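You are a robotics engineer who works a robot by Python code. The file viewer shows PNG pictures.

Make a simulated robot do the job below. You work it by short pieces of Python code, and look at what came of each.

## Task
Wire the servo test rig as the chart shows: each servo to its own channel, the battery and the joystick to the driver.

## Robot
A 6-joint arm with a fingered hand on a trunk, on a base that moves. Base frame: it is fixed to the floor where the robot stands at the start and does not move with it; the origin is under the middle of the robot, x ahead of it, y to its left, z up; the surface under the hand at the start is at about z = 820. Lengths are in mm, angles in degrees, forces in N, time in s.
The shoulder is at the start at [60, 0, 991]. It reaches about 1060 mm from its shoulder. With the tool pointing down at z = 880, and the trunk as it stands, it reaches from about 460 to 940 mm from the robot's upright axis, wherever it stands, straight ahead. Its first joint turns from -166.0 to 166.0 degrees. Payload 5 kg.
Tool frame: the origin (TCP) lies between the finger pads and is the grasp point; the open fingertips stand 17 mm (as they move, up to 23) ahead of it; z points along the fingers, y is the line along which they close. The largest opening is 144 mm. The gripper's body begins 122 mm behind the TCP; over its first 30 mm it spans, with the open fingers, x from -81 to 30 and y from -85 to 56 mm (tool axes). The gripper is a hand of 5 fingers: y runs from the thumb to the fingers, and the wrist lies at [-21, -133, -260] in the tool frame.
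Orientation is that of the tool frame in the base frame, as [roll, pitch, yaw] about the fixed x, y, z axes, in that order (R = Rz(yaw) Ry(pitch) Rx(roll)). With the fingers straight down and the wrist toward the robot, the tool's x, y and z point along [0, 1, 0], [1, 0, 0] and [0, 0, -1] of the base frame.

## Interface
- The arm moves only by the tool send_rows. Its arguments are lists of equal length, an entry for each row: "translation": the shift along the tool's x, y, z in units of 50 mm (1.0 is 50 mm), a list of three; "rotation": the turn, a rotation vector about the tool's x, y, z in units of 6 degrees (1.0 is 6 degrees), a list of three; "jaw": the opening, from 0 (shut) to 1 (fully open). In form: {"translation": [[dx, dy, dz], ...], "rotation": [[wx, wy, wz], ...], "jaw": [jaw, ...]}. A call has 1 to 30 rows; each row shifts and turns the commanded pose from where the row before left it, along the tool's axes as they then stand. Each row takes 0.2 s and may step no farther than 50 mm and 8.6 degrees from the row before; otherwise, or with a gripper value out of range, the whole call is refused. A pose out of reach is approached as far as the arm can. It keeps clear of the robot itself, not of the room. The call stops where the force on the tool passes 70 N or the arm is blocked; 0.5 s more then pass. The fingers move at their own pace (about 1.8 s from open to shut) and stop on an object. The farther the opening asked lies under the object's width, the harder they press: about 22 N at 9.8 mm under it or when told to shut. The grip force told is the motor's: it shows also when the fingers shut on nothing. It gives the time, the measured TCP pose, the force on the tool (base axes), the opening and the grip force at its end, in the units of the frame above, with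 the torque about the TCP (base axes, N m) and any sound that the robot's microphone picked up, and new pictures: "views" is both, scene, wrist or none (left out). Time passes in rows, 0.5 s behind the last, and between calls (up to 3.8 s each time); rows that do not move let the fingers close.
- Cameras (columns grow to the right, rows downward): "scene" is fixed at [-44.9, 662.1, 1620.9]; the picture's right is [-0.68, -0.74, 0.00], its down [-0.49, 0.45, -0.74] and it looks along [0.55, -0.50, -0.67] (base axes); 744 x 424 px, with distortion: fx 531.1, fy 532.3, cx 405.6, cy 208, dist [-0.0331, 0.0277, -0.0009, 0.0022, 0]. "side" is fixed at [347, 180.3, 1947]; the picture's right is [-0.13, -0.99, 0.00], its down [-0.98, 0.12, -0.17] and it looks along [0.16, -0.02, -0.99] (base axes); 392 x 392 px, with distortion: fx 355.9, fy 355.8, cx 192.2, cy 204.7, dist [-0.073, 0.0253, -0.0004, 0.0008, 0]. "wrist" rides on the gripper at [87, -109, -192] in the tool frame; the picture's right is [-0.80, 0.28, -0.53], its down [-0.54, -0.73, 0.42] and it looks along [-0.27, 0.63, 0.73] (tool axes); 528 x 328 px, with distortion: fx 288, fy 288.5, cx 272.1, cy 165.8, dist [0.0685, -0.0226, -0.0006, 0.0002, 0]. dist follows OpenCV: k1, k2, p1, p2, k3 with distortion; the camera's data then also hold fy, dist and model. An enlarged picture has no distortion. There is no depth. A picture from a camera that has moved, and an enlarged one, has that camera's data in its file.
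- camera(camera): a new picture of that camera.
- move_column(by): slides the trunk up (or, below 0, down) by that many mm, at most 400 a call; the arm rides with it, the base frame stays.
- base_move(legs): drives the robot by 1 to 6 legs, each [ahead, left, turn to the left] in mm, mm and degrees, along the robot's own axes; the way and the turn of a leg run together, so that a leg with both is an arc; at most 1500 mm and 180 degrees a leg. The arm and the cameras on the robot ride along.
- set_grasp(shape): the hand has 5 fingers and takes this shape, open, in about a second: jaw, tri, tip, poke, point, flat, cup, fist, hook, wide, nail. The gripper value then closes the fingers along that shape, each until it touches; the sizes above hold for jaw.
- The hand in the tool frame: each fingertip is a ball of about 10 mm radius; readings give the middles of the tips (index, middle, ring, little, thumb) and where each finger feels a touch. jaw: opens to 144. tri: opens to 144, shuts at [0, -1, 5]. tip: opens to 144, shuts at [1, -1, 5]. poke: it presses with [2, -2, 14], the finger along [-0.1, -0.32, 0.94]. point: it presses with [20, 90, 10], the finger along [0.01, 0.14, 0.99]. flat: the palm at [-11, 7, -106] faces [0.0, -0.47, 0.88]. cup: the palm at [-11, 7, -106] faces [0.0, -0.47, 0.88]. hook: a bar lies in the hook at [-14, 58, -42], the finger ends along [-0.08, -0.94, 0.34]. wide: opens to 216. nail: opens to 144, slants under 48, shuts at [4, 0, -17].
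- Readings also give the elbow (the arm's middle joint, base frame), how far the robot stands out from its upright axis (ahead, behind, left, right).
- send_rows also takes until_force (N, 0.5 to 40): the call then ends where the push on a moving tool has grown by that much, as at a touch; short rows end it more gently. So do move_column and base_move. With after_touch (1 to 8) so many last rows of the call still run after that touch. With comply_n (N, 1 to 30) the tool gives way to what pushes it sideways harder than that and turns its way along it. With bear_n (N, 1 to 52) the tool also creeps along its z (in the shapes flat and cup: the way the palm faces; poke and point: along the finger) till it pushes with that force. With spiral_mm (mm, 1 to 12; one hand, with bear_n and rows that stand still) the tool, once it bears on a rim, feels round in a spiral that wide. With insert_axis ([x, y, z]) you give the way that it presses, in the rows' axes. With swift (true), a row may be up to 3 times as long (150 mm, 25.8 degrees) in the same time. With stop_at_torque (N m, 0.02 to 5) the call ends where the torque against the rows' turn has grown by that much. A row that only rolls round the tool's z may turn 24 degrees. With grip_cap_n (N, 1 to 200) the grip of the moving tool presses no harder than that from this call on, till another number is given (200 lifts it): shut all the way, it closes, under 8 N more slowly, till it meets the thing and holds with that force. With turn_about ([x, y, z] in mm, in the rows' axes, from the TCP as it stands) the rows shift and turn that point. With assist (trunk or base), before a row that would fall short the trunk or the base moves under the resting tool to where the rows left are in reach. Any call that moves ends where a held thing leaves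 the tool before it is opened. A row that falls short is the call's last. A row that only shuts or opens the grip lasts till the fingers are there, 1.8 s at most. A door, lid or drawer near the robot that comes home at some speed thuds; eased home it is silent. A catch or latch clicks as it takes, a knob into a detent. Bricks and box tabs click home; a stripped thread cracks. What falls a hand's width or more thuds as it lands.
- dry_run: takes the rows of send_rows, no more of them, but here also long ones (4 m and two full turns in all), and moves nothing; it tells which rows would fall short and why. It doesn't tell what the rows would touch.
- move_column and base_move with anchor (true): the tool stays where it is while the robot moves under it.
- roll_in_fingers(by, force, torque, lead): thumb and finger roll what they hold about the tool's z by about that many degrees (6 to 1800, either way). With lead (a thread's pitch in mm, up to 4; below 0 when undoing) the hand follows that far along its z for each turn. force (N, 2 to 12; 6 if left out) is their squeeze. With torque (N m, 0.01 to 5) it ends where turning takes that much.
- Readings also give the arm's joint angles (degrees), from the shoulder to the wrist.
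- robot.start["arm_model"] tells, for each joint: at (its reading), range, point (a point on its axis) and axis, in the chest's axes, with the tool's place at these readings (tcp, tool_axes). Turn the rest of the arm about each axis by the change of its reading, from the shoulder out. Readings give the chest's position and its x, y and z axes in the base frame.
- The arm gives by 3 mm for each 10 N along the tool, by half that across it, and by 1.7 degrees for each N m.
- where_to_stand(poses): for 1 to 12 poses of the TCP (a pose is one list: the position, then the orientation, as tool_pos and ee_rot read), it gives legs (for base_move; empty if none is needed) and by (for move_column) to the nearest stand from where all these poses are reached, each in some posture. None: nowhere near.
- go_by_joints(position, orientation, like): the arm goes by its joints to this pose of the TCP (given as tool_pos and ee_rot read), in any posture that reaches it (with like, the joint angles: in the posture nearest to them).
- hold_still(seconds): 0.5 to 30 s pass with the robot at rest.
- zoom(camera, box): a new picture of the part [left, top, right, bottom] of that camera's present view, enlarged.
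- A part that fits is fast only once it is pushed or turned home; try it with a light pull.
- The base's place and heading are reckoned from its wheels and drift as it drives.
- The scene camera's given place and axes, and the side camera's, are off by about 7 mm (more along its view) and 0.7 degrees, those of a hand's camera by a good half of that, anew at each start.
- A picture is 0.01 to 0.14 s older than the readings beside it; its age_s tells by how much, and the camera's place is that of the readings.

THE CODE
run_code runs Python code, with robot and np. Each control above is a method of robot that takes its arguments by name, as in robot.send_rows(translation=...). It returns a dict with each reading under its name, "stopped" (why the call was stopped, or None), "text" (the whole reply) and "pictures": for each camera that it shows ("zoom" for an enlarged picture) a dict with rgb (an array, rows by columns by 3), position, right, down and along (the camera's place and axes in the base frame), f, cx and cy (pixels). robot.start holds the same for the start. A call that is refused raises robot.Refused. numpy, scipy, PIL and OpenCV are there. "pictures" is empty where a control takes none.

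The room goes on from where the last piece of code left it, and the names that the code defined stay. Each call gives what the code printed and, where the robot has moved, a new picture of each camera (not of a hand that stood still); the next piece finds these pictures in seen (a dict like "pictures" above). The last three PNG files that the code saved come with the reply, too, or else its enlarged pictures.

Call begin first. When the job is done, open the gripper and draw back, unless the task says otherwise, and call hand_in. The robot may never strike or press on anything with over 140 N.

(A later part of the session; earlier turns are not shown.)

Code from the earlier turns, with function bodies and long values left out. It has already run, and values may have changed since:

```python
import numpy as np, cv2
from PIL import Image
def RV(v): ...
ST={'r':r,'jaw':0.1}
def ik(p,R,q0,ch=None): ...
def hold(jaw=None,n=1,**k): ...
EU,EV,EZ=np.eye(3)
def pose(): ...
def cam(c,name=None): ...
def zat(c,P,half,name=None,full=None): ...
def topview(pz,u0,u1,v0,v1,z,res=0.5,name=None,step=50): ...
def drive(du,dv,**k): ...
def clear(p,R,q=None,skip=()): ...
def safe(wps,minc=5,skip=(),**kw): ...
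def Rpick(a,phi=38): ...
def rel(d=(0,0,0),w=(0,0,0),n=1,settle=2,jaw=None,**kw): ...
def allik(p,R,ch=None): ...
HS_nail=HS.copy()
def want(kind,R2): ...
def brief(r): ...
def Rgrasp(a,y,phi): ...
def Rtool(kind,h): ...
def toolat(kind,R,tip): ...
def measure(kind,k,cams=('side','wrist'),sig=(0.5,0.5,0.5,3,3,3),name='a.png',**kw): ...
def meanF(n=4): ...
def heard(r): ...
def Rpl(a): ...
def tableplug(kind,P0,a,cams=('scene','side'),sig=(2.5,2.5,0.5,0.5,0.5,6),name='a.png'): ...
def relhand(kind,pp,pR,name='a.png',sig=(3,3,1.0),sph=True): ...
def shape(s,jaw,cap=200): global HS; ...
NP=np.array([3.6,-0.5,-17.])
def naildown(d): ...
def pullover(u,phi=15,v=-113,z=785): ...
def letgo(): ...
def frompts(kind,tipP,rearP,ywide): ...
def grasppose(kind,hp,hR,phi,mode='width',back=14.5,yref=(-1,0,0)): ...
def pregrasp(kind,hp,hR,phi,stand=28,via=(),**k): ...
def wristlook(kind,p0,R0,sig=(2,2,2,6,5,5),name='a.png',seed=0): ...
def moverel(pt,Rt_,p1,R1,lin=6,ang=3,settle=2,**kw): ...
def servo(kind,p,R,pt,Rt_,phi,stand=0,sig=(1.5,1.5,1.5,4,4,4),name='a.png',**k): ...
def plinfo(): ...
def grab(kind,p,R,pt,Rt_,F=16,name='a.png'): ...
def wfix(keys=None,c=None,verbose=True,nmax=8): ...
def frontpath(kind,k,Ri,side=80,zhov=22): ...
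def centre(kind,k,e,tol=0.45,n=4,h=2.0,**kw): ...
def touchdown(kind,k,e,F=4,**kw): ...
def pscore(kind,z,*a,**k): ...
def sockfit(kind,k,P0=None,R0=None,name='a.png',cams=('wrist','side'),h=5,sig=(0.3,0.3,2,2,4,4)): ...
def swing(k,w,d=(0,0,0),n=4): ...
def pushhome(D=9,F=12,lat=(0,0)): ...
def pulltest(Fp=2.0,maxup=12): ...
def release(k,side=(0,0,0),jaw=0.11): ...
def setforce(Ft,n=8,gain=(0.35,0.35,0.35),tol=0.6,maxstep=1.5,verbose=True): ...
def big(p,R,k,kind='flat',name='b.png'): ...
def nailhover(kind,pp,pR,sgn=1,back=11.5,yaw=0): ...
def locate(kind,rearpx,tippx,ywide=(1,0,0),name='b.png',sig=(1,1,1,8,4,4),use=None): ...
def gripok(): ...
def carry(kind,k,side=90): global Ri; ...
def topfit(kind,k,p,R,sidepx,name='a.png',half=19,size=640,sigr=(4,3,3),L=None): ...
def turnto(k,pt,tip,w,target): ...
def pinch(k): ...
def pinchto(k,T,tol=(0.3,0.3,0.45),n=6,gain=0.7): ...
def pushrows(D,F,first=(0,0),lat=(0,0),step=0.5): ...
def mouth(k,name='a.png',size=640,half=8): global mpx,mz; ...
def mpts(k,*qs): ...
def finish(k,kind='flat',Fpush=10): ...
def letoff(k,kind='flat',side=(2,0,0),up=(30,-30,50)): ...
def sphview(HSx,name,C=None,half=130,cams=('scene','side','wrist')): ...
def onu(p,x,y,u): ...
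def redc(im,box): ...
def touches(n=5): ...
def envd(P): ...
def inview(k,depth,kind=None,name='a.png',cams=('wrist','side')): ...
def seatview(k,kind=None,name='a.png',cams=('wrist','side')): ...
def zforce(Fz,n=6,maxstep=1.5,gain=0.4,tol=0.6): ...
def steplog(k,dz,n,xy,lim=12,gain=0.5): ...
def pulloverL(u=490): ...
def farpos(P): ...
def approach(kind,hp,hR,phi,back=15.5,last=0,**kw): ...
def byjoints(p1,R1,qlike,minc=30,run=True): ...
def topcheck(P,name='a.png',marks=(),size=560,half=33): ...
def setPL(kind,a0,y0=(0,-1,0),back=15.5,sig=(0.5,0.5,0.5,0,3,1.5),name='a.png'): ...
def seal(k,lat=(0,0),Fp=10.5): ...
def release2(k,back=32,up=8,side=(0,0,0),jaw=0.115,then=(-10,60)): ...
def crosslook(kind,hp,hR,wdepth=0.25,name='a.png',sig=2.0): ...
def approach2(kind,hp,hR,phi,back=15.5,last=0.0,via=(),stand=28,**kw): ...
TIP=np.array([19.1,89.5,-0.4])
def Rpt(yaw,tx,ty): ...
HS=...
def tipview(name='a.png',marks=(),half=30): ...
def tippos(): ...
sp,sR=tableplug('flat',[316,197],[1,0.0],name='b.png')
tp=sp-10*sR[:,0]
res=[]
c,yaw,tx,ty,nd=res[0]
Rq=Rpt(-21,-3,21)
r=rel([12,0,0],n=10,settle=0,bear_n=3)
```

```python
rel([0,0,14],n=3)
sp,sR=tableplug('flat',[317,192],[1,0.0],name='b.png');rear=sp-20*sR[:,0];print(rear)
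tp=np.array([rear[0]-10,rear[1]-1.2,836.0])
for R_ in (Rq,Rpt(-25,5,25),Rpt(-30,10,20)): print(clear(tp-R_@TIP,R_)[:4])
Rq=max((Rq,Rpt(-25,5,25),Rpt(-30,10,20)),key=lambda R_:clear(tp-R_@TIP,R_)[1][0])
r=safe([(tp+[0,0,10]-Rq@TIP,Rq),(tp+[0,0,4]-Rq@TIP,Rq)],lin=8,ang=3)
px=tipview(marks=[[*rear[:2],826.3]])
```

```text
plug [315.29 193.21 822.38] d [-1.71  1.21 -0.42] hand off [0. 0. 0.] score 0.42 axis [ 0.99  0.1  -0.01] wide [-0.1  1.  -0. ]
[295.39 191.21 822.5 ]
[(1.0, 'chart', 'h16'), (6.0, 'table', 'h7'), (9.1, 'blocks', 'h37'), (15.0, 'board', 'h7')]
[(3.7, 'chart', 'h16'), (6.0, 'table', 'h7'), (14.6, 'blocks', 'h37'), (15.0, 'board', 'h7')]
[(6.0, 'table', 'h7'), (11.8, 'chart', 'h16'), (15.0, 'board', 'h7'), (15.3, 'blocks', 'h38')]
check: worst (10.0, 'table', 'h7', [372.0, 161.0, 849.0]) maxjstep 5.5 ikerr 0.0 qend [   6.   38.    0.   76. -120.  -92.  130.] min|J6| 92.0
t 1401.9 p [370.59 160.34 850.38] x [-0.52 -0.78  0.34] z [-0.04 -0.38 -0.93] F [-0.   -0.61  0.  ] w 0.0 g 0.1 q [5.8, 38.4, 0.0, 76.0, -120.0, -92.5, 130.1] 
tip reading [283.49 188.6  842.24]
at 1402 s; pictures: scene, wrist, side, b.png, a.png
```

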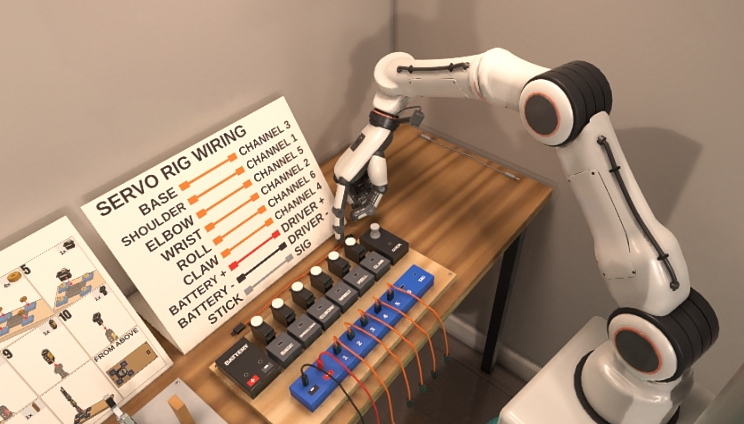

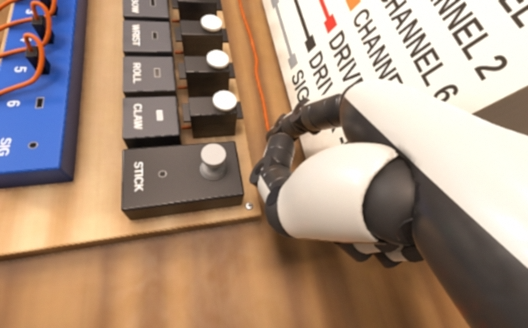

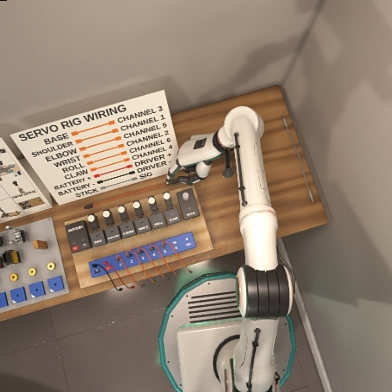

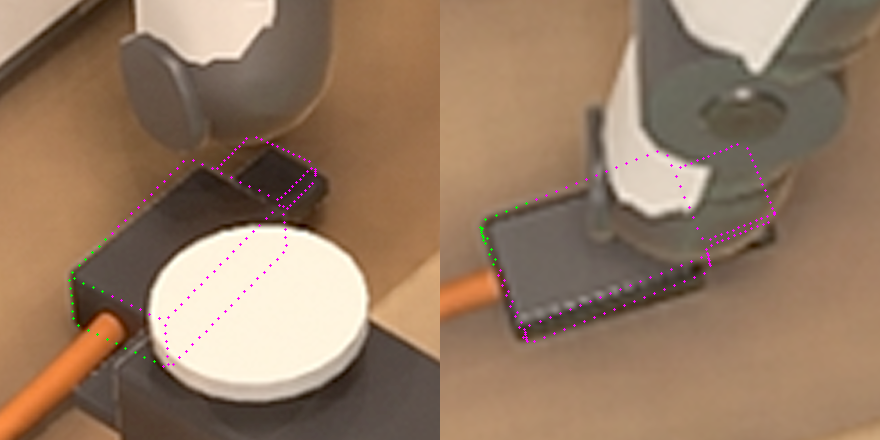

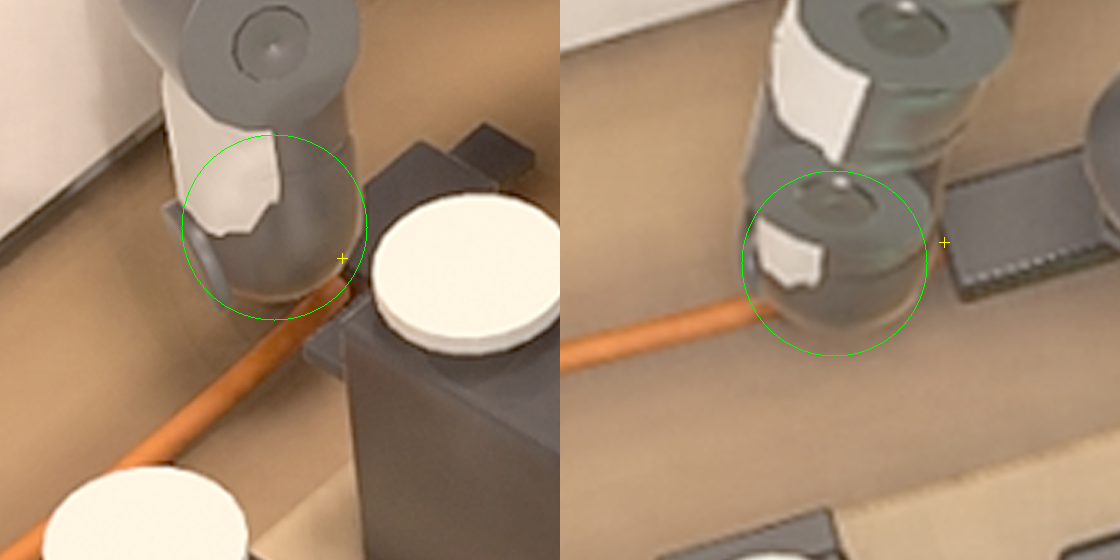

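```python
import inspect
s=cam('scene');d=cam('side')
a=topview(s,-100,780,-150,330,822,res=0.8);b=topview(d,-100,780,-150,330,822,res=0.8)
Image.fromarray(np.vstack([a,b])).save('b.png')
tipview('a.png',marks=[(295.5,191.5,823),(315.5,192,823)],half=40)
Image.fromarray(s['rgb']).resize((1488,848)).save('c.png')
print(pose(),ST['r']['joint angles'])
```

```text
tip reading [283.49 188.6  842.24]
(array([370.59, 160.34, 850.38]), array([[-0.52, -0.85, -0.04],
       [-0.78,  0.5 , -0.38],
       [ 0.34, -0.17, -0.93]])) [5.8, 38.4, 0.0, 76.0, -120.0, -92.5, 130.1]
at 1402 s; pictures: b.png, a.png, c.png
```

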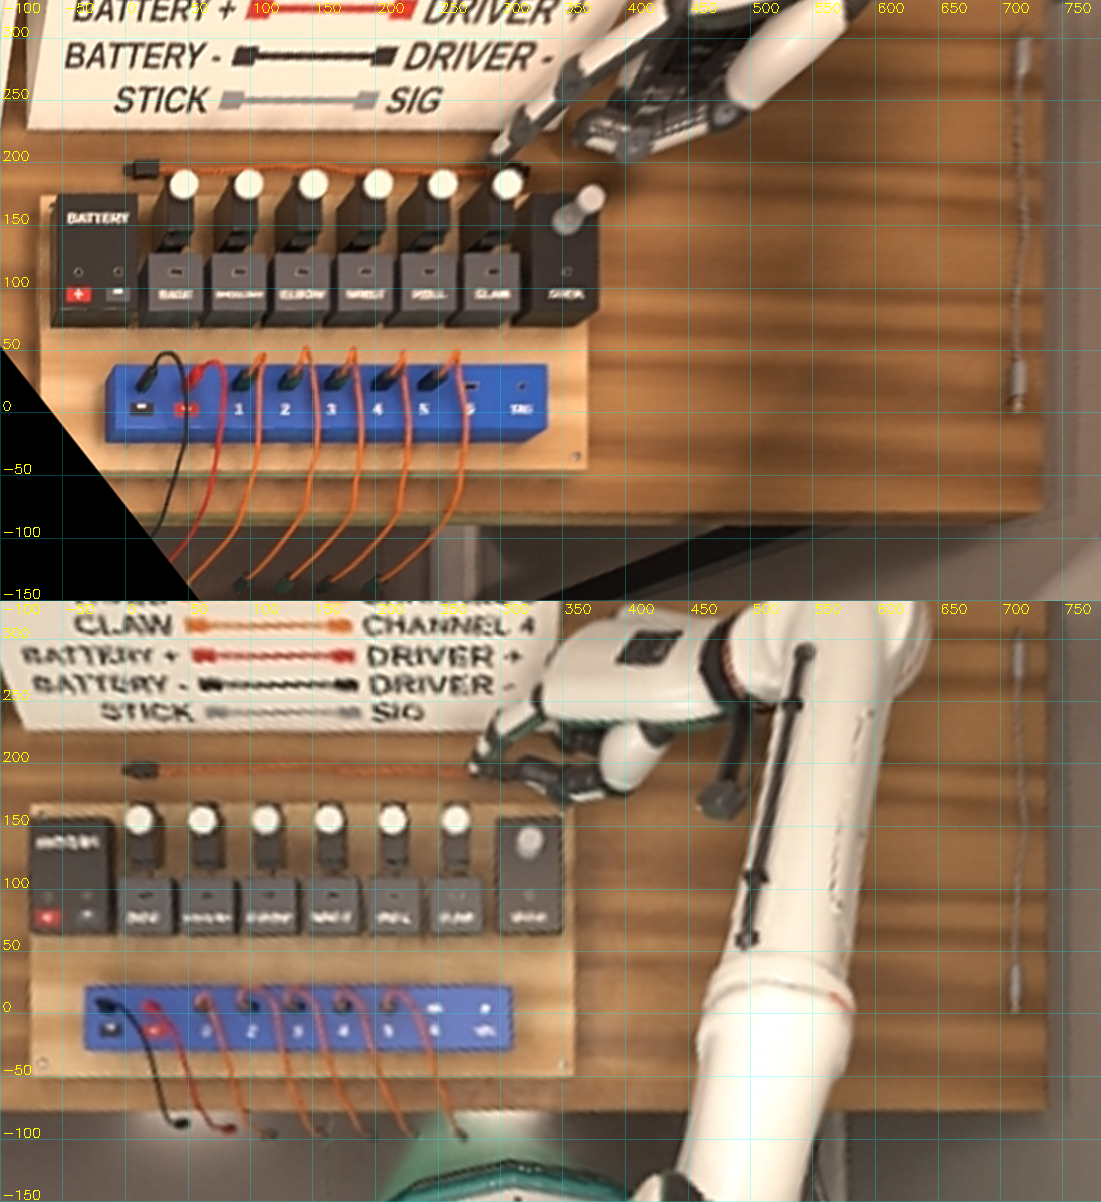

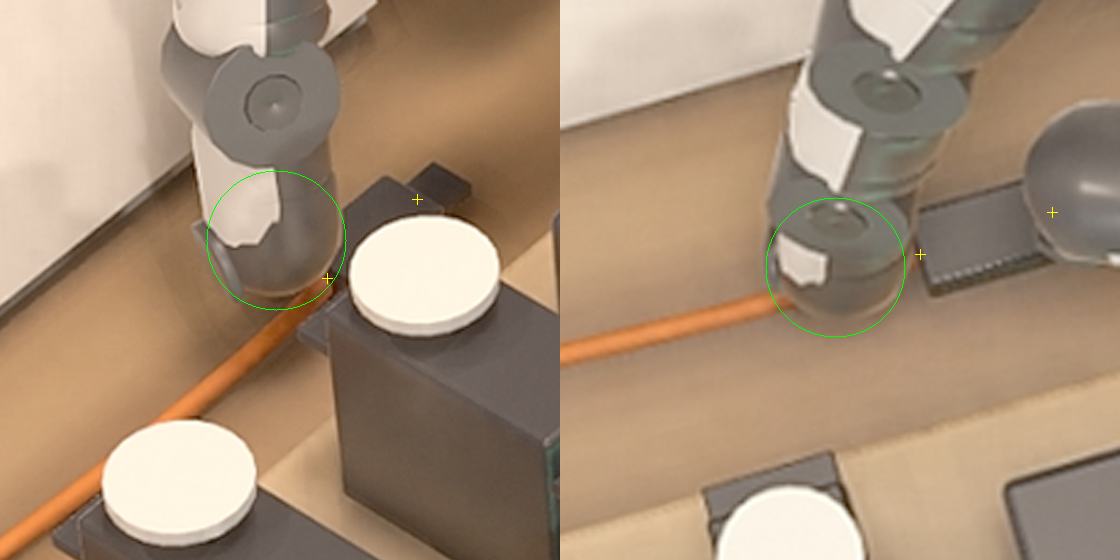

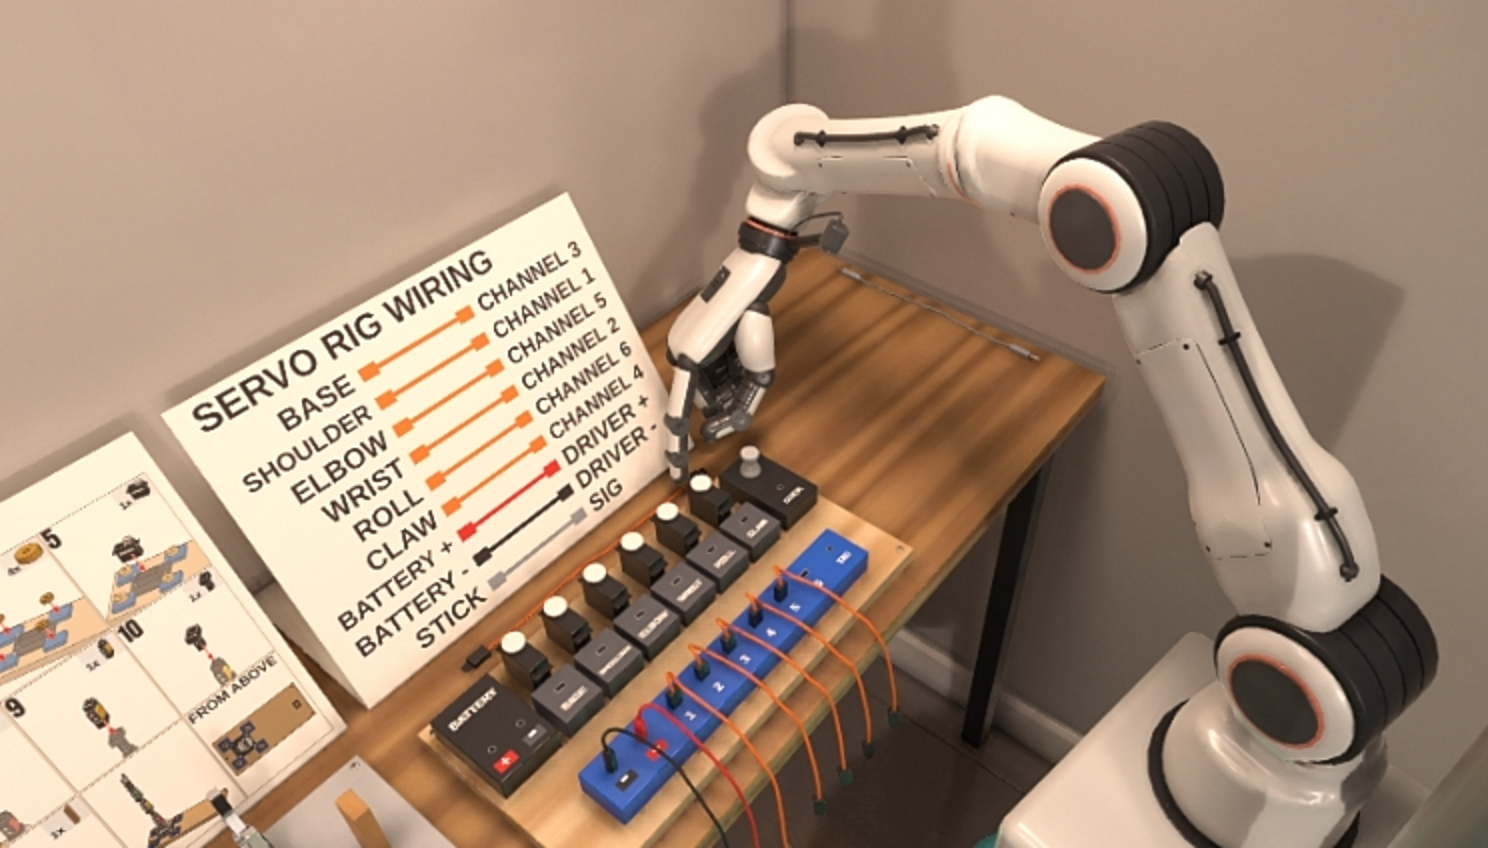

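```python
rel([0,1.5,-5],n=2);print(tippos())
r=rel([0,0,-7],n=14,settle=0,until_force=1.0);brief(r);print(tippos(),meanF(3))
tipview('a.png',marks=[(295.5,191.5,823),(315.5,192,823)],half=30)
```

```text
[284.63 190.53 836.74]
z 837.8 p [370.38 160.27] F [-0.69 -0.49  0.4 ] w 136.0 g 0.0 touch None | None | []
[284.99 188.46 831.65] [ 0.06 -0.    1.  ]
tip reading [284.66 189.48 829.34]
at 1407 s; pictures: scene, wrist, side, a.png
```

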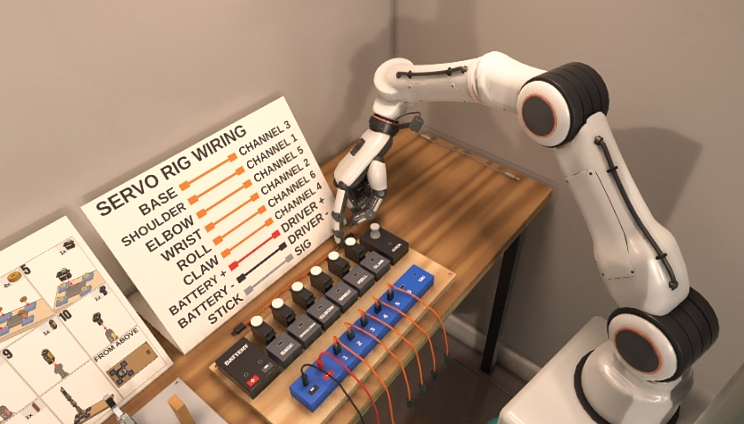

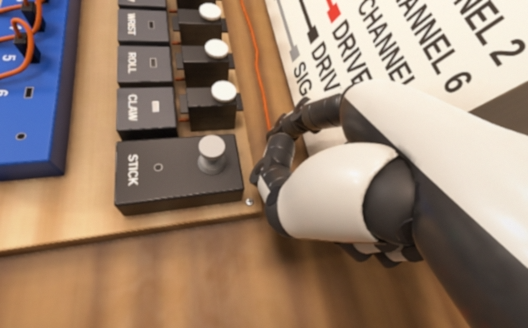

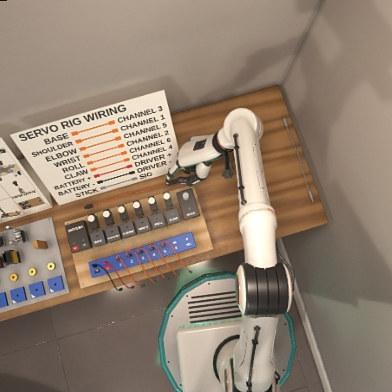

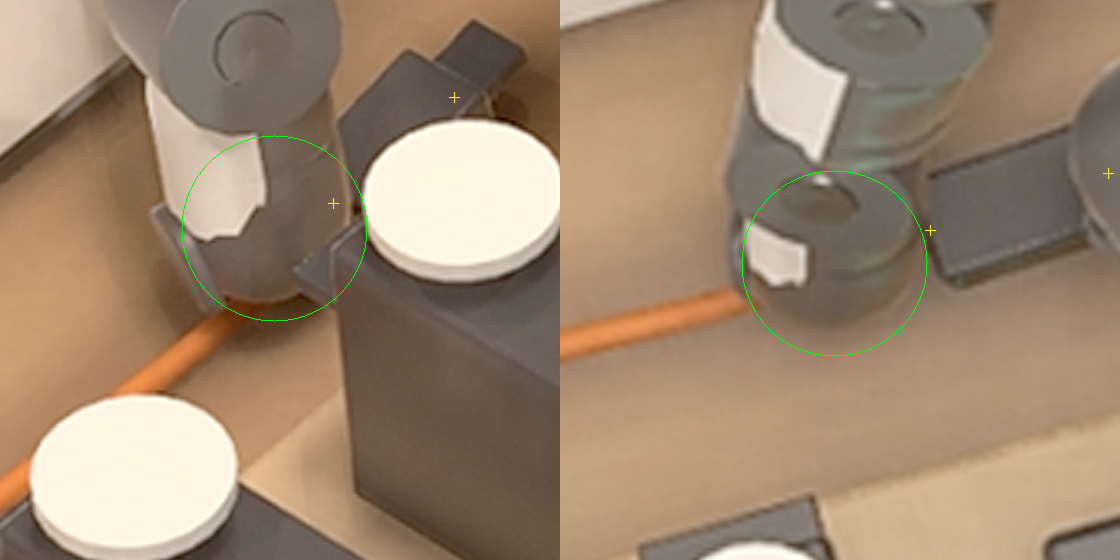

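```python
T=tippos();rel([0,191-1.0-T[1],830.8-T[2]],n=1);print(tippos(),meanF(2))
r=rel([22,0,0],n=11,settle=0,until_force=4);brief(r);print(tippos(),meanF(2))
tipview('a.png',marks=[(295.5,191.5,823),(315.5,192,823)],half=35)
```

```text
[283.83 191.12 830.26] [-0.11  0.09  0.76]
z 839.9 p [392.15 161.26] F [-0.03  1.02  0.7 ] w 136.0 g 0.2 touch None | None | []
[305.82 189.87 831.57] [-0.64  0.01  0.43]
tip reading [305.8  189.77 831.47]
at 1412 s; pictures: scene, wrist, side, a.png
```

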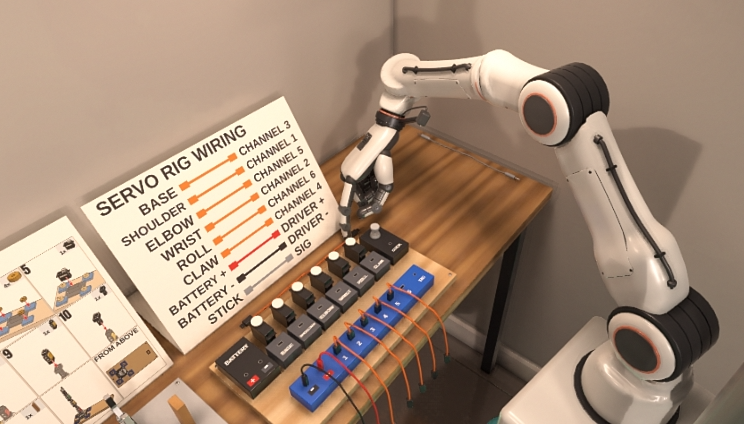

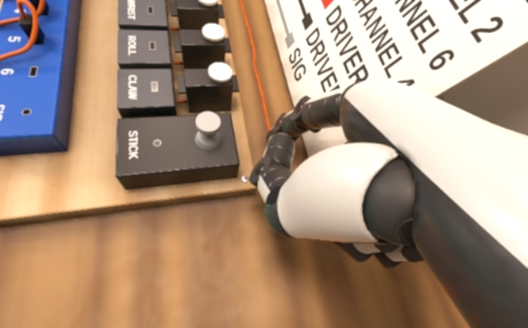

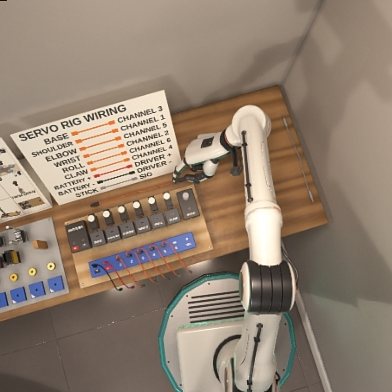

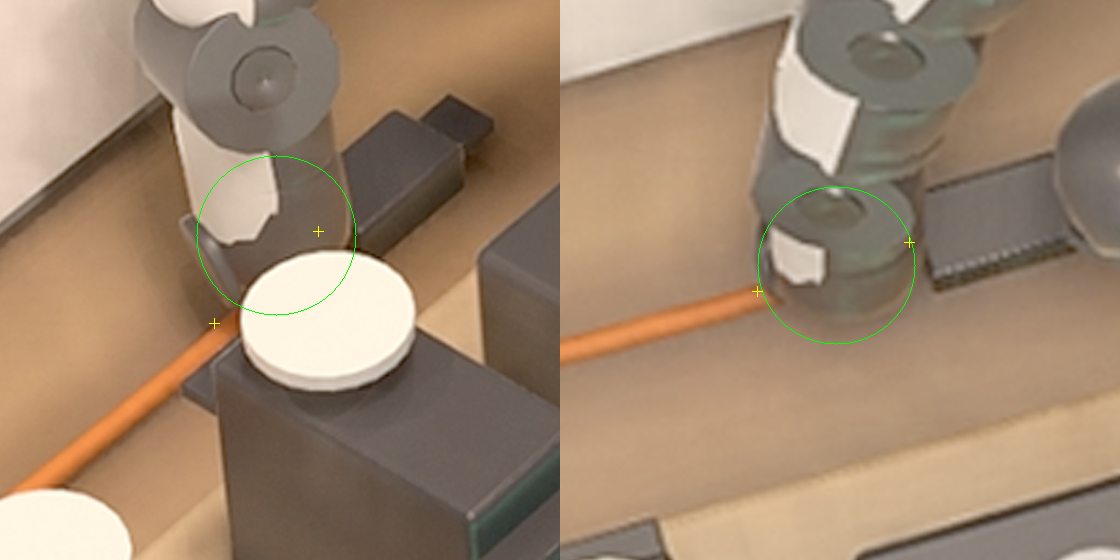

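```python
def slide(du,dv=0,z=830.8,v=None,F=4):
    T=tippos();dv=dv if v is None else v-T[1]
    n=max(2,int(np.hypot(du,dv)/3))
    r=rel([du,dv,z-T[2]],n=min(n,30),settle=0,until_force=F);print(r['stopped'],tippos(),meanF(2));return r
for i in range(2):
    r=slide(35,v=190)
    if r['stopped']:break
tipview('a.png',half=45)
```

```text
None [341.15 190.08 830.87] [-0.03  0.01  0.35]
None [375.75 190.56 829.46] [-0.28 -0.02  1.31]
tip reading [376.57 191.53 830.24]
at 1419 s; pictures: scene, wrist, side, a.png
```

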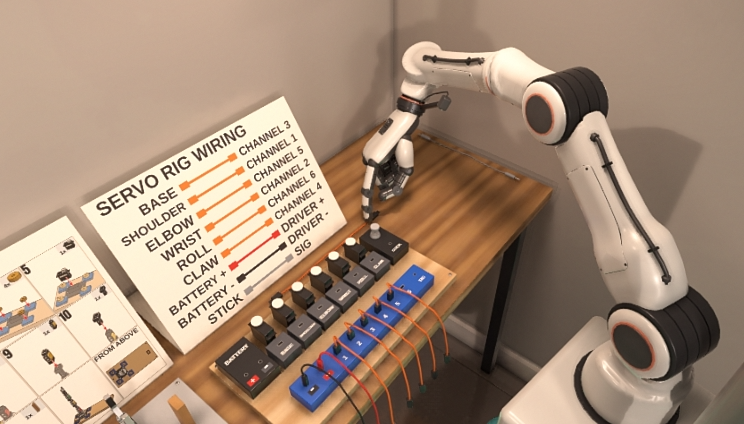

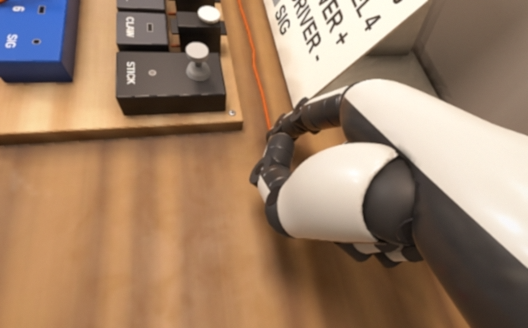

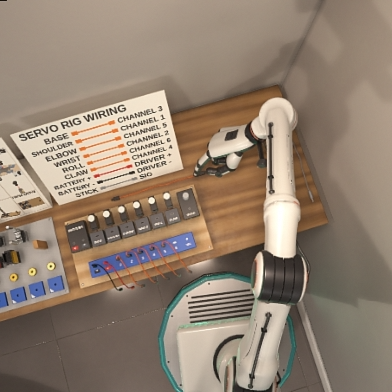

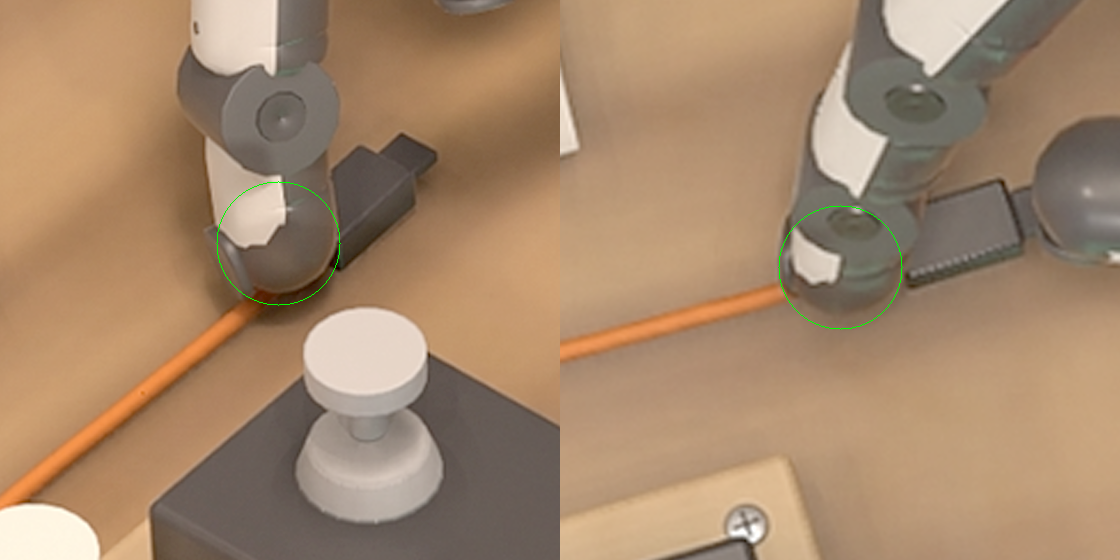

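```python
p,R=pose()
for du,dv in[(60,0),(100,0),(140,-20),(160,-60),(160,-120)]:
    print(du,dv,clear(p+[du,dv,0],R,ik(p+[du,dv,0],R,np.array(ST['r']['joint angles']))[0],('table',))[:2],ik(p+[du,dv,0],R,np.array(ST['r']['joint angles'])))
for i in range(2):
    r=slide(35,v=191)
    if r['stopped']:break
tipview('a.png',half=45)
```

```text
60 0 [(38.4, 'wallR', 'h34'), (73.2, 'board', 'h7')] (array([  18.02,   49.69,    0.  ,   58.62, -116.75, -107.31,  129.92]), np.float64(8.063354800925068e-10))
100 0 [(-1.6, 'wallR', 'h34'), (111.7, 'board', 'h7')] (array([  20.87,   54.16,    0.  ,   50.8 , -114.52, -113.35,  132.18]), np.float64(1.2705375852391316e-09))
140 -20 [(-41.6, 'wallR', 'h34'), (148.7, 'board', 'h7')] (array([  24.42,   55.25,    0.  ,   48.87, -113.76, -116.78,  131.36]), np.float64(5.828912404235609e-13))
160 -60 [(-61.6, 'wallR', 'h34'), (136.5, 'leg', 'h23')] (array([  27.61,   50.23,    0.  ,   57.69, -116.55, -113.8 ,  125.32]), np.float64(2.407399228602856e-10))
160 -120 [(-61.6, 'wallR', 'h34'), (102.5, 'leg', 'h23')] (array([  30.78,   41.19,    0.  ,   73.13, -121.03, -107.37,  116.64]), np.float64(4.158714854099255e-09))
None [410.44 190.85 832.15] [-0.01  0.05 -0.23]
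None [444.64 192.38 830.58] [-0.23  0.07  1.76]
tip reading [444.54 192.4  830.68]
at 1425 s; pictures: scene, wrist, side, a.png
```

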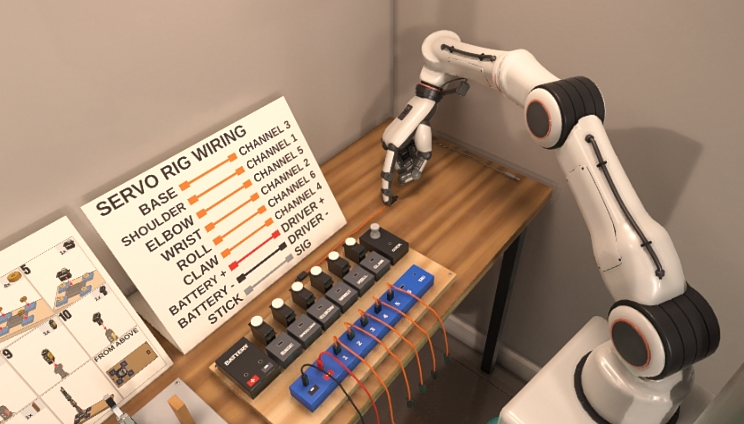

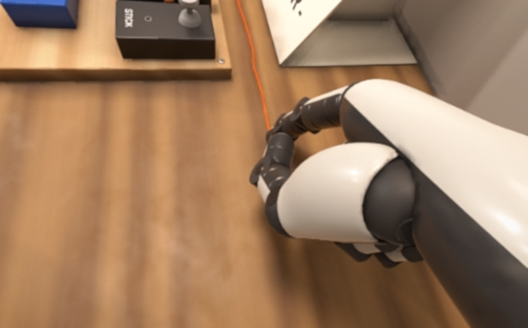

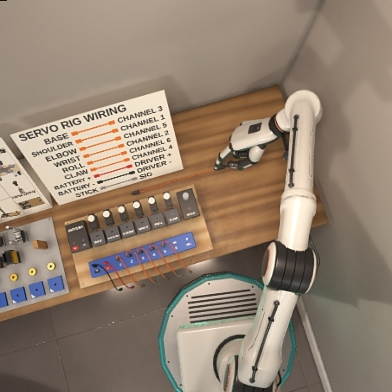

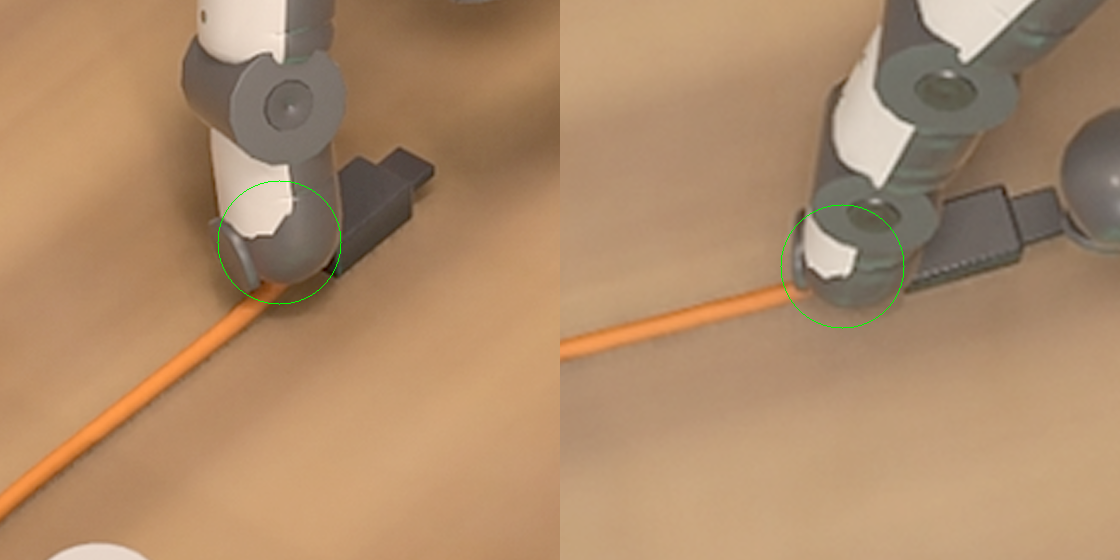

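```python
rel([0,0,15],n=2);p,R=pose()
r=safe([(p+[-40,-20,70],R)],lin=15)
out=tableplug('flat',(476,192),(1,0))
print(out)
pp,pR=out[0],out[1]
for yaw in (0,-30,-60,-90,180,150,120,90):
    Rn=RV([0,0,yaw])@Rpick([1,0,0],0)
    print(yaw);
    try: allik(np.array([466,192,832.])-Rn@NP,Rn)
    except Exception as e: print(e)
```

```text
check: worst (34.8, 'table', 'h7', [522.0, 159.0, 873.0]) maxjstep 3.1 ikerr 0.0 qend [  16.   40.    0.   63. -114. -113.  137.] min|J6| 111.0
t 1427.7 p [491.14 143.29 924.88] x [-0.52 -0.78  0.34] z [-0.04 -0.37 -0.93] F [-0.35 -0.85 -0.5 ] w 136.2 g 0.1 q [16.3, 39.8, 0.0, 63.1, -113.8, -112.8, 136.8] 
plug [475.71 194.36 820.77] d [-0.29  2.36 -2.03] hand off [0. 0. 0.] score 0.33 axis [ 1.   -0.01  0.  ] wide [ 0.01  1.   -0.01]
(array([475.71, 194.36, 820.77]), array([[ 1.  ,  0.01, -0.  ],
       [-0.01,  1.  ,  0.01],
       [ 0.  , -0.01,  1.  ]]))
0
-30
-60
-90
180
150
120
90
at 1428 s; pictures: scene, wrist, side, a.png
```

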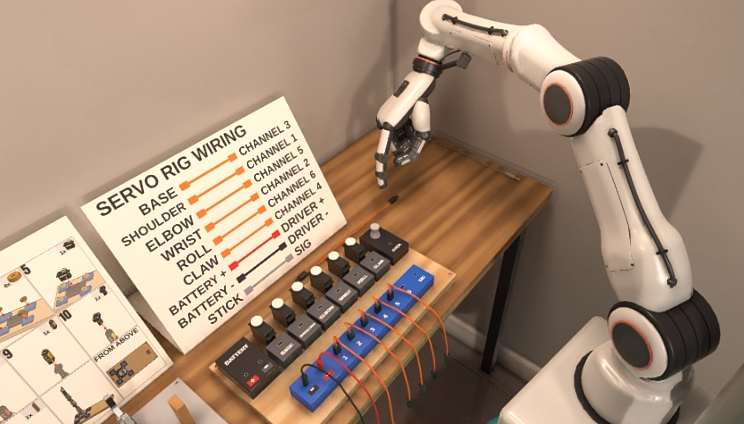

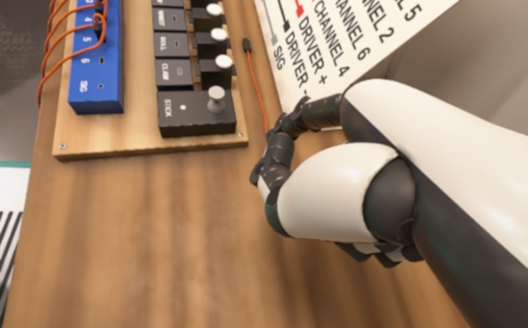

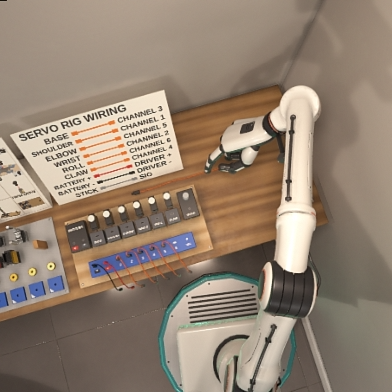

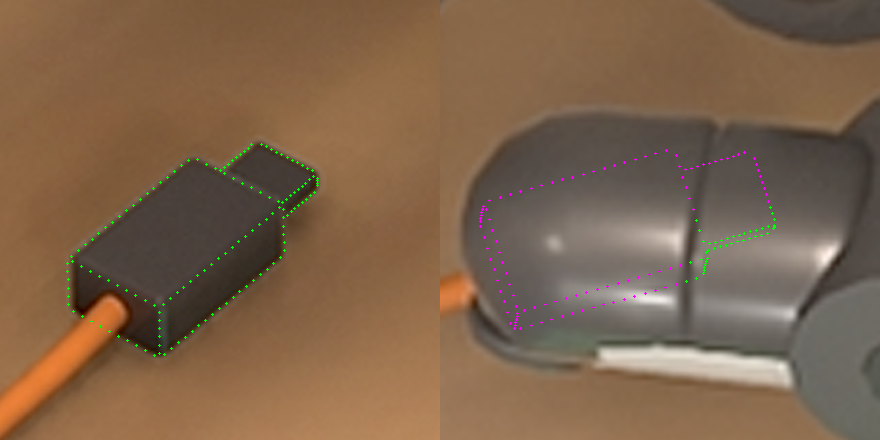

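```python
HS0=HS;HS=HS_nail
for P,yaws in (((464,193),(0,-15,-30,180)),((500,150),(-45,135)),((490,50),(-90,90))):
  for yaw in yaws:
    Rn=RV([0,0,yaw])@Rpick([1,0,0],0);pt=np.array([P[0],P[1],832.])-Rn@NP
    for q in allik(pt,Rn):
        print(P,yaw,q,clear(pt,Rn,q,('table',))[:2])
HS=HS0
print([ (j['range']) for j in robot.start['arm_model']['joints']] if 'joints' in robot.start['arm_model'] else robot.start['arm_model'])
```

```text
(464, 193) 0 [ -2.  62.   0.  39. -71. 154. 106.] [(34.5, 'wallB', 'h37'), (40.4, 'chart', 'fore')]
(464, 193) 0 [  -2.   62.    0.   39. -120. -154.   57.] [(34.5, 'wallB', 'h37'), (40.4, 'chart', 'fore')]
(464, 193) -15 [  1.  65.   0.  34. -70. 163. 112.] [(32.6, 'wallB', 'h37'), (46.6, 'blocks', 'h26')]
(464, 193) -15 [   1.   65.    0.   34. -104. -163.   78.] [(32.6, 'wallB', 'h37'), (46.6, 'blocks', 'h26')]
(464, 193) -30 [  4.  65.   0.  34. -57. 157. 130.] [(40.0, 'wallB', 'h37'), (47.4, 'board', 'h21')]
(464, 193) -30 [   4.   65.    0.   34. -101. -157.   87.] [(40.0, 'wallB', 'h37'), (47.4, 'board', 'h21')]
(464, 193) 180 [  8.  19.   0. 111.  32.  20. -55.] [(91.6, 'board', 'h10'), (99.6, 'blocks', 'h12')]
(464, 193) 180 [   8.   19.    0.  111. -138.  -20.  135.] [(91.6, 'board', 'h10'), (99.6, 'blocks', 'h12')]
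(500, 150) -45 [ 10.  54.   0.  54. -34. 134. 156.] [(76.6, 'board', 'h21'), (81.3, 'blocks', 'h26')]
(500, 150) -45 [  10.   54.    0.   54. -115. -134.   75.] [(76.6, 'board', 'h21'), (81.3, 'blocks', 'h26')]
(500, 150) 135 [  1.  14.   0. 118. -60.  29.  71.] [(94.1, 'board', 'h10'), (103.4, 'blocks', 'h12')]
(500, 150) 135 [  1.  14.   0. 118. 135. -29. -94.] [(94.1, 'board', 'h10'), (103.4, 'blocks', 'h12')]
(490, 50) -90 [  21.   28.    0.   97.    4.   93. -162.] [(74.5, 'wallR', 'h37'), (77.4, 'board', 'h4')]
(490, 50) -90 [  21.   28.    0.   97. -120.  -93.   74.] [(74.5, 'wallR', 'h37'), (77.4, 'board', 'h4')]
(490, 50) 90 [ -7.  11.   0. 122. -65.  65. 100.] [(70.5, 'board', 'h10'), (81.9, 'blocks', 'h11')]
(490, 50) 90 [ -7.  11.   0. 122. 151. -65. -44.] [(70.5, 'board', 'h10'), (81.9, 'blocks', 'h11')]
{'at': [36.81, -19.37, 0.0, 109.17, 4.21, 72.22, -63.09], 'range': [[-164.0, 164.0], [-84.0, 118.0], [0.0, 0.0], [2.0, 147.0], [-164.0, 164.0], [-164.0, 164.0], [-172.0, 172.0]], 'point': [[59.8, -0.1, -171.4], [59.8, -0.1, 0.3], [31.6, 21.0, 100.4], [-4.6, 48.1, 346.9], [100.4, -30.5, 386.5], [323.7, -197.7, 387.5], [365.9, -197.7, 331.6]], 'axis': [[0.0002, 0.0001, -1.0], [0.5992, 0.8006, 0.0002], [0.0, 0.0, 0.0], [0.5992, 0.8006, 0.0002], [0.8006, -0.5992, 0.0035], [0.9177, 0.3918, 0.0655], [0.602, 0.0001, -0.7985]], 'slides': [False, False, False, False, False, False, False], 'tcp': [457.1, -176.4, 127.4], 'tool_axes': [[0.0, 1.0, 0.0001], [1.0, 0.0, 0.0002], [0.0002, 0.0001, -1.0]]}
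at 1428 s; pictures: none, as the robot has not moved
```

```python
TIPv=np.array(TIP)
for yaw in (180,160,200):
  for tx in (-5,0,5,10):
    for ty in (0,10):
      Rg=Rpt(yaw,tx,ty);pt=np.array([727,25,830.])-Rg@TIPv
      qs=allik(pt,Rg)
      P=pt+HS[:,:3]@Rg.T;low=np.sort(P[:,2]-HS[:,3]-819.3)[:5].round()
      print(yaw,tx,ty,qs[0],[c for c in clear(pt,Rg,qs[0],('table',))[:2]],low)
z=zat('side',np.array([715,20,824.]),45,'a.png');z2=zat('scene',np.array([715,20,824.]),45,'b.png')
```

```text
180 -5 0 [ 11.  10.   0. 125. -74.  54.  99.] [(20.0, 'wallR', 'h7'), (36.6, 'leg', 'h7')] [ 1. 16. 28. 31. 33.]
180 -5 10 [ 13.   5.   0. 132. -81.  43. 116.] [(20.0, 'wallR', 'h7'), (36.6, 'leg', 'h7')] [ 1. 15. 22. 27. 28.]
180 0 0 [ 13.   9.   0. 123. -65.  53.  89.] [(20.0, 'wallR', 'h7'), (36.6, 'leg', 'h7')] [ 1. 16. 32. 34. 37.]
180 0 10 [ 16.   4.   0. 130. -69.  40. 104.] [(20.0, 'wallR', 'h7'), (36.6, 'leg', 'h7')] [ 1. 16. 28. 31. 31.]
180 5 0 [ 16.   8.   0. 120. -56.  52.  79.] [(20.0, 'wallR', 'h7'), (36.6, 'leg', 'h7')] [ 1. 17. 33. 40. 41.]
180 5 10 [ 19.   4.   0. 128. -56.  39.  91.] [(20.0, 'wallR', 'h7'), (36.6, 'leg', 'h7')] [ 1. 17. 32. 34. 35.]
180 10 0 [ 19.   8.   0. 117. -48.  54.  69.] [(20.0, 'wallR', 'h7'), (36.6, 'leg', 'h7')] [ 1. 17. 34. 45. 45.]
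180 10 10 [ 22.   4.   0. 125. -44.  40.  78.] [(20.0, 'wallR', 'h7'), (36.6, 'leg', 'h7')] [ 1. 17. 33. 38. 39.]
160 -5 0 [  7.  21.   0. 109. -69.  74. 101.] [(20.0, 'wallR', 'h7'), (36.6, 'leg', 'h7')] [ 1. 16. 28. 31. 33.]
160 -5 10 [  7.  16.   0. 118. -73.  64. 117.] [(20.0, 'wallR', 'h7'), (36.6, 'leg', 'h7')] [ 1. 15. 22. 27. 28.]
160 0 0 [ 10.  19.   0. 109. -63.  72.  95.] [(20.0, 'wallR', 'h7'), (36.6, 'leg', 'h7')] [ 1. 16. 32. 34. 37.]
160 0 10 [ 10.  14.   0. 118. -67.  60. 111.] [(20.0, 'wallR', 'h7'), (36.6, 'leg', 'h7')] [ 1. 16. 28. 31. 31.]
160 5 0 [ 13.  17.   0. 108. -57.  70.  90.] [(20.0, 'wallR', 'h7'), (36.6, 'leg', 'h7')] [ 1. 17. 33. 40. 41.]
160 5 10 [ 13.  12.   0. 117. -59.  58. 105.] [(20.0, 'wallR', 'h7'), (36.6, 'leg', 'h7')] [ 1. 17. 32. 34. 35.]
160 10 0 [ 15.  16.   0. 107. -51.  69.  84.] [(20.0, 'wallR', 'h7'), (36.6, 'leg', 'h7')] [ 1. 17. 34. 45. 45.]
160 10 10 [ 16.  11.   0. 116. -51.  56.  98.] [(20.0, 'wallR', 'h7'), (36.6, 'leg', 'h7')] [ 1. 17. 33. 38. 39.]
200 -5 0 [ 20.   1.   0. 136. -80.  32.  95.] [(20.0, 'wallR', 'h7'), (36.6, 'leg', 'h7')] [ 1. 16. 28. 31. 33.]
200 -5 10 [ 26.  -1.   0. 140. -93.  18. 116.] [(20.0, 'wallR', 'h7'), (36.6, 'leg', 'h7')] [ 1. 15. 22. 27. 28.]
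200 0 0 [ 22.   1.   0. 132. -63.  32.  76.] [(20.0, 'wallR', 'h7'), (36.6, 'leg', 'h7')] [ 1. 16. 32. 34. 37.]
200 0 10 [ 28.  -2.   0. 137. -60.  17.  83.] [(20.0, 'wallR', 'h7'), (36.6, 'leg', 'h7')] [ 1. 16. 28. 31. 31.]
200 5 0 [ 24.   2.   0. 128. -48.  34.  59.] [(20.0, 'wallR', 'h7'), (36.6, 'leg', 'h7')] [ 1. 17. 33. 40. 41.]
200 5 10 [ 29.  -1.   0. 133. -35.  21.  56.] [(20.0, 'wallR', 'h7'), (36.6, 'leg', 'h7')] [ 1. 17. 32. 34. 35.]
200 10 0 [ 26.   3.   0. 123. -38.  39.  45.] [(20.0, 'wallR', 'h7'), (36.6, 'leg', 'h7')] [ 1. 17. 34. 45. 45.]
200 10 10 [ 31.   1.   0. 128. -22.  28.  38.] [(20.0, 'wallR', 'h7'), (36.6, 'leg', 'h7')] [ 1. 17. 33. 38. 39.]
at 1428 s; pictures: a.png, b.png
```

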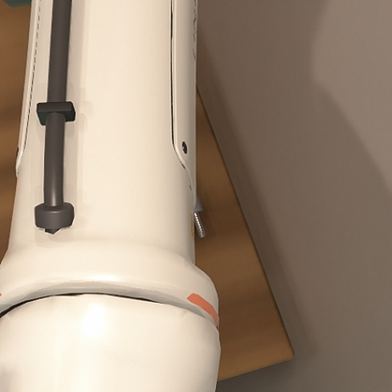

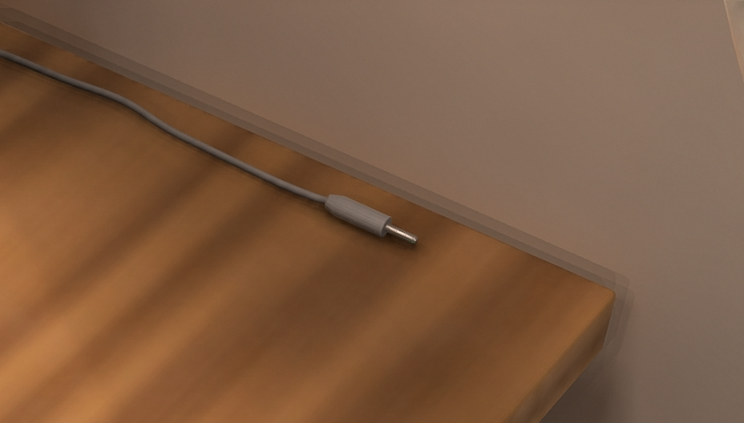

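```python
p,R=pose()
r=safe([(np.array([440,60,1020.]),Rpt(0,0,0))],lin=30)
Rg=Rpt(160,5,0)
for P in ([480,0,1020],[520,-20,1050]):
    pt=np.array(P,float);qs=allik(pt,Rg);print(qs)
    byjoints(pt,Rg,qs[0],run=False)
```

```text
check: worst (70.5, 'knob', 'h7', [484.0, 131.0, 938.0]) maxjstep 5.5 ikerr 0.0 qend [  16.   15.    0.   85. -107. -118.  103.] min|J6| 113.0
t 1429.8 p [ 442.23   60.39 1018.48] x [ 0. -1.  0.] z [ 0.01 -0.   -1.  ] F [-0.56  0.3  -0.6 ] w 136.2 g 0.1 q [16.3, 16.1, 0.0, 84.7, -107.2, -118.4, 102.8] 
[array([ -5.,  -3.,   0., 106., -64., 106.,  77.]), array([  -5.,   -3.,    0.,  106., -177., -106.,  -37.])]
q1 [ -5.  -3.   0. 106. -64. 106.  77.] err 0.0 worst (5.9, 'wallB', 'h7', np.float64(0.45))
[array([  1.,  -6.,   0., 105., -65., 106.,  69.]), array([   1.,   -6.,    0.,  105., -178., -106.,  -43.])]
q1 [  1.  -6.   0. 105. -65. 106.  69.] err 0.0 worst (16.2, 'wallB', 'h7', np.float64(0.45))
at 1430 s; pictures: scene, wrist, side
```

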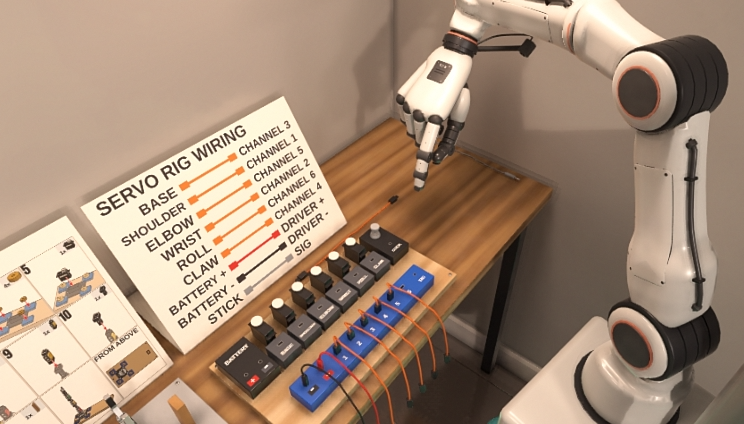

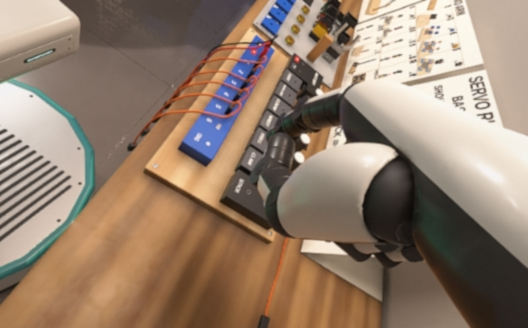

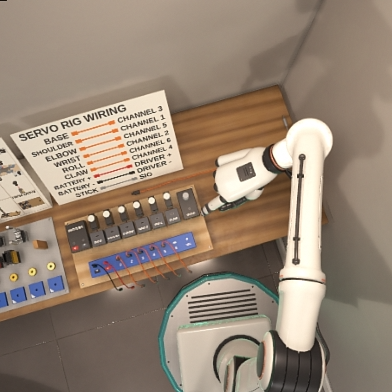

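```python
drive(0,-208)
print(pose()[0])
for P in ([480,-170,1020],[520,-120,1030]):
    pt=np.array(P,float);qs=allik(pt,Rg);print(qs)
    byjoints(pt,Rg,qs[0],run=False)
```

```text
drive None [-239.2, 44.4, 0.2] [ 330.63 -676.62  989.18]
[ 444.81 -149.79 1017.88]
[array([ -6.,   3.,   0.,  99., -64., 107.,  77.]), array([  -6.,    3.,    0.,   99., -177., -107.,  -36.])]
q1 [ -6.   3.   0.  99. -64. 107.  77.] err 0.0 worst (90.5, 'wallR', 'h7', np.float64(0.8))
[array([ -2.,  11.,   0.,  88., -65., 108.,  71.]), array([  -2.,   11.,    0.,   88., -177., -108.,  -40.])]
q1 [ -2.  11.   0.  88. -65. 108.  71.] err 0.0 worst (43.8, 'wallR', 'h7', np.float64(0.8))
at 1432 s; pictures: scene, wrist, side
```

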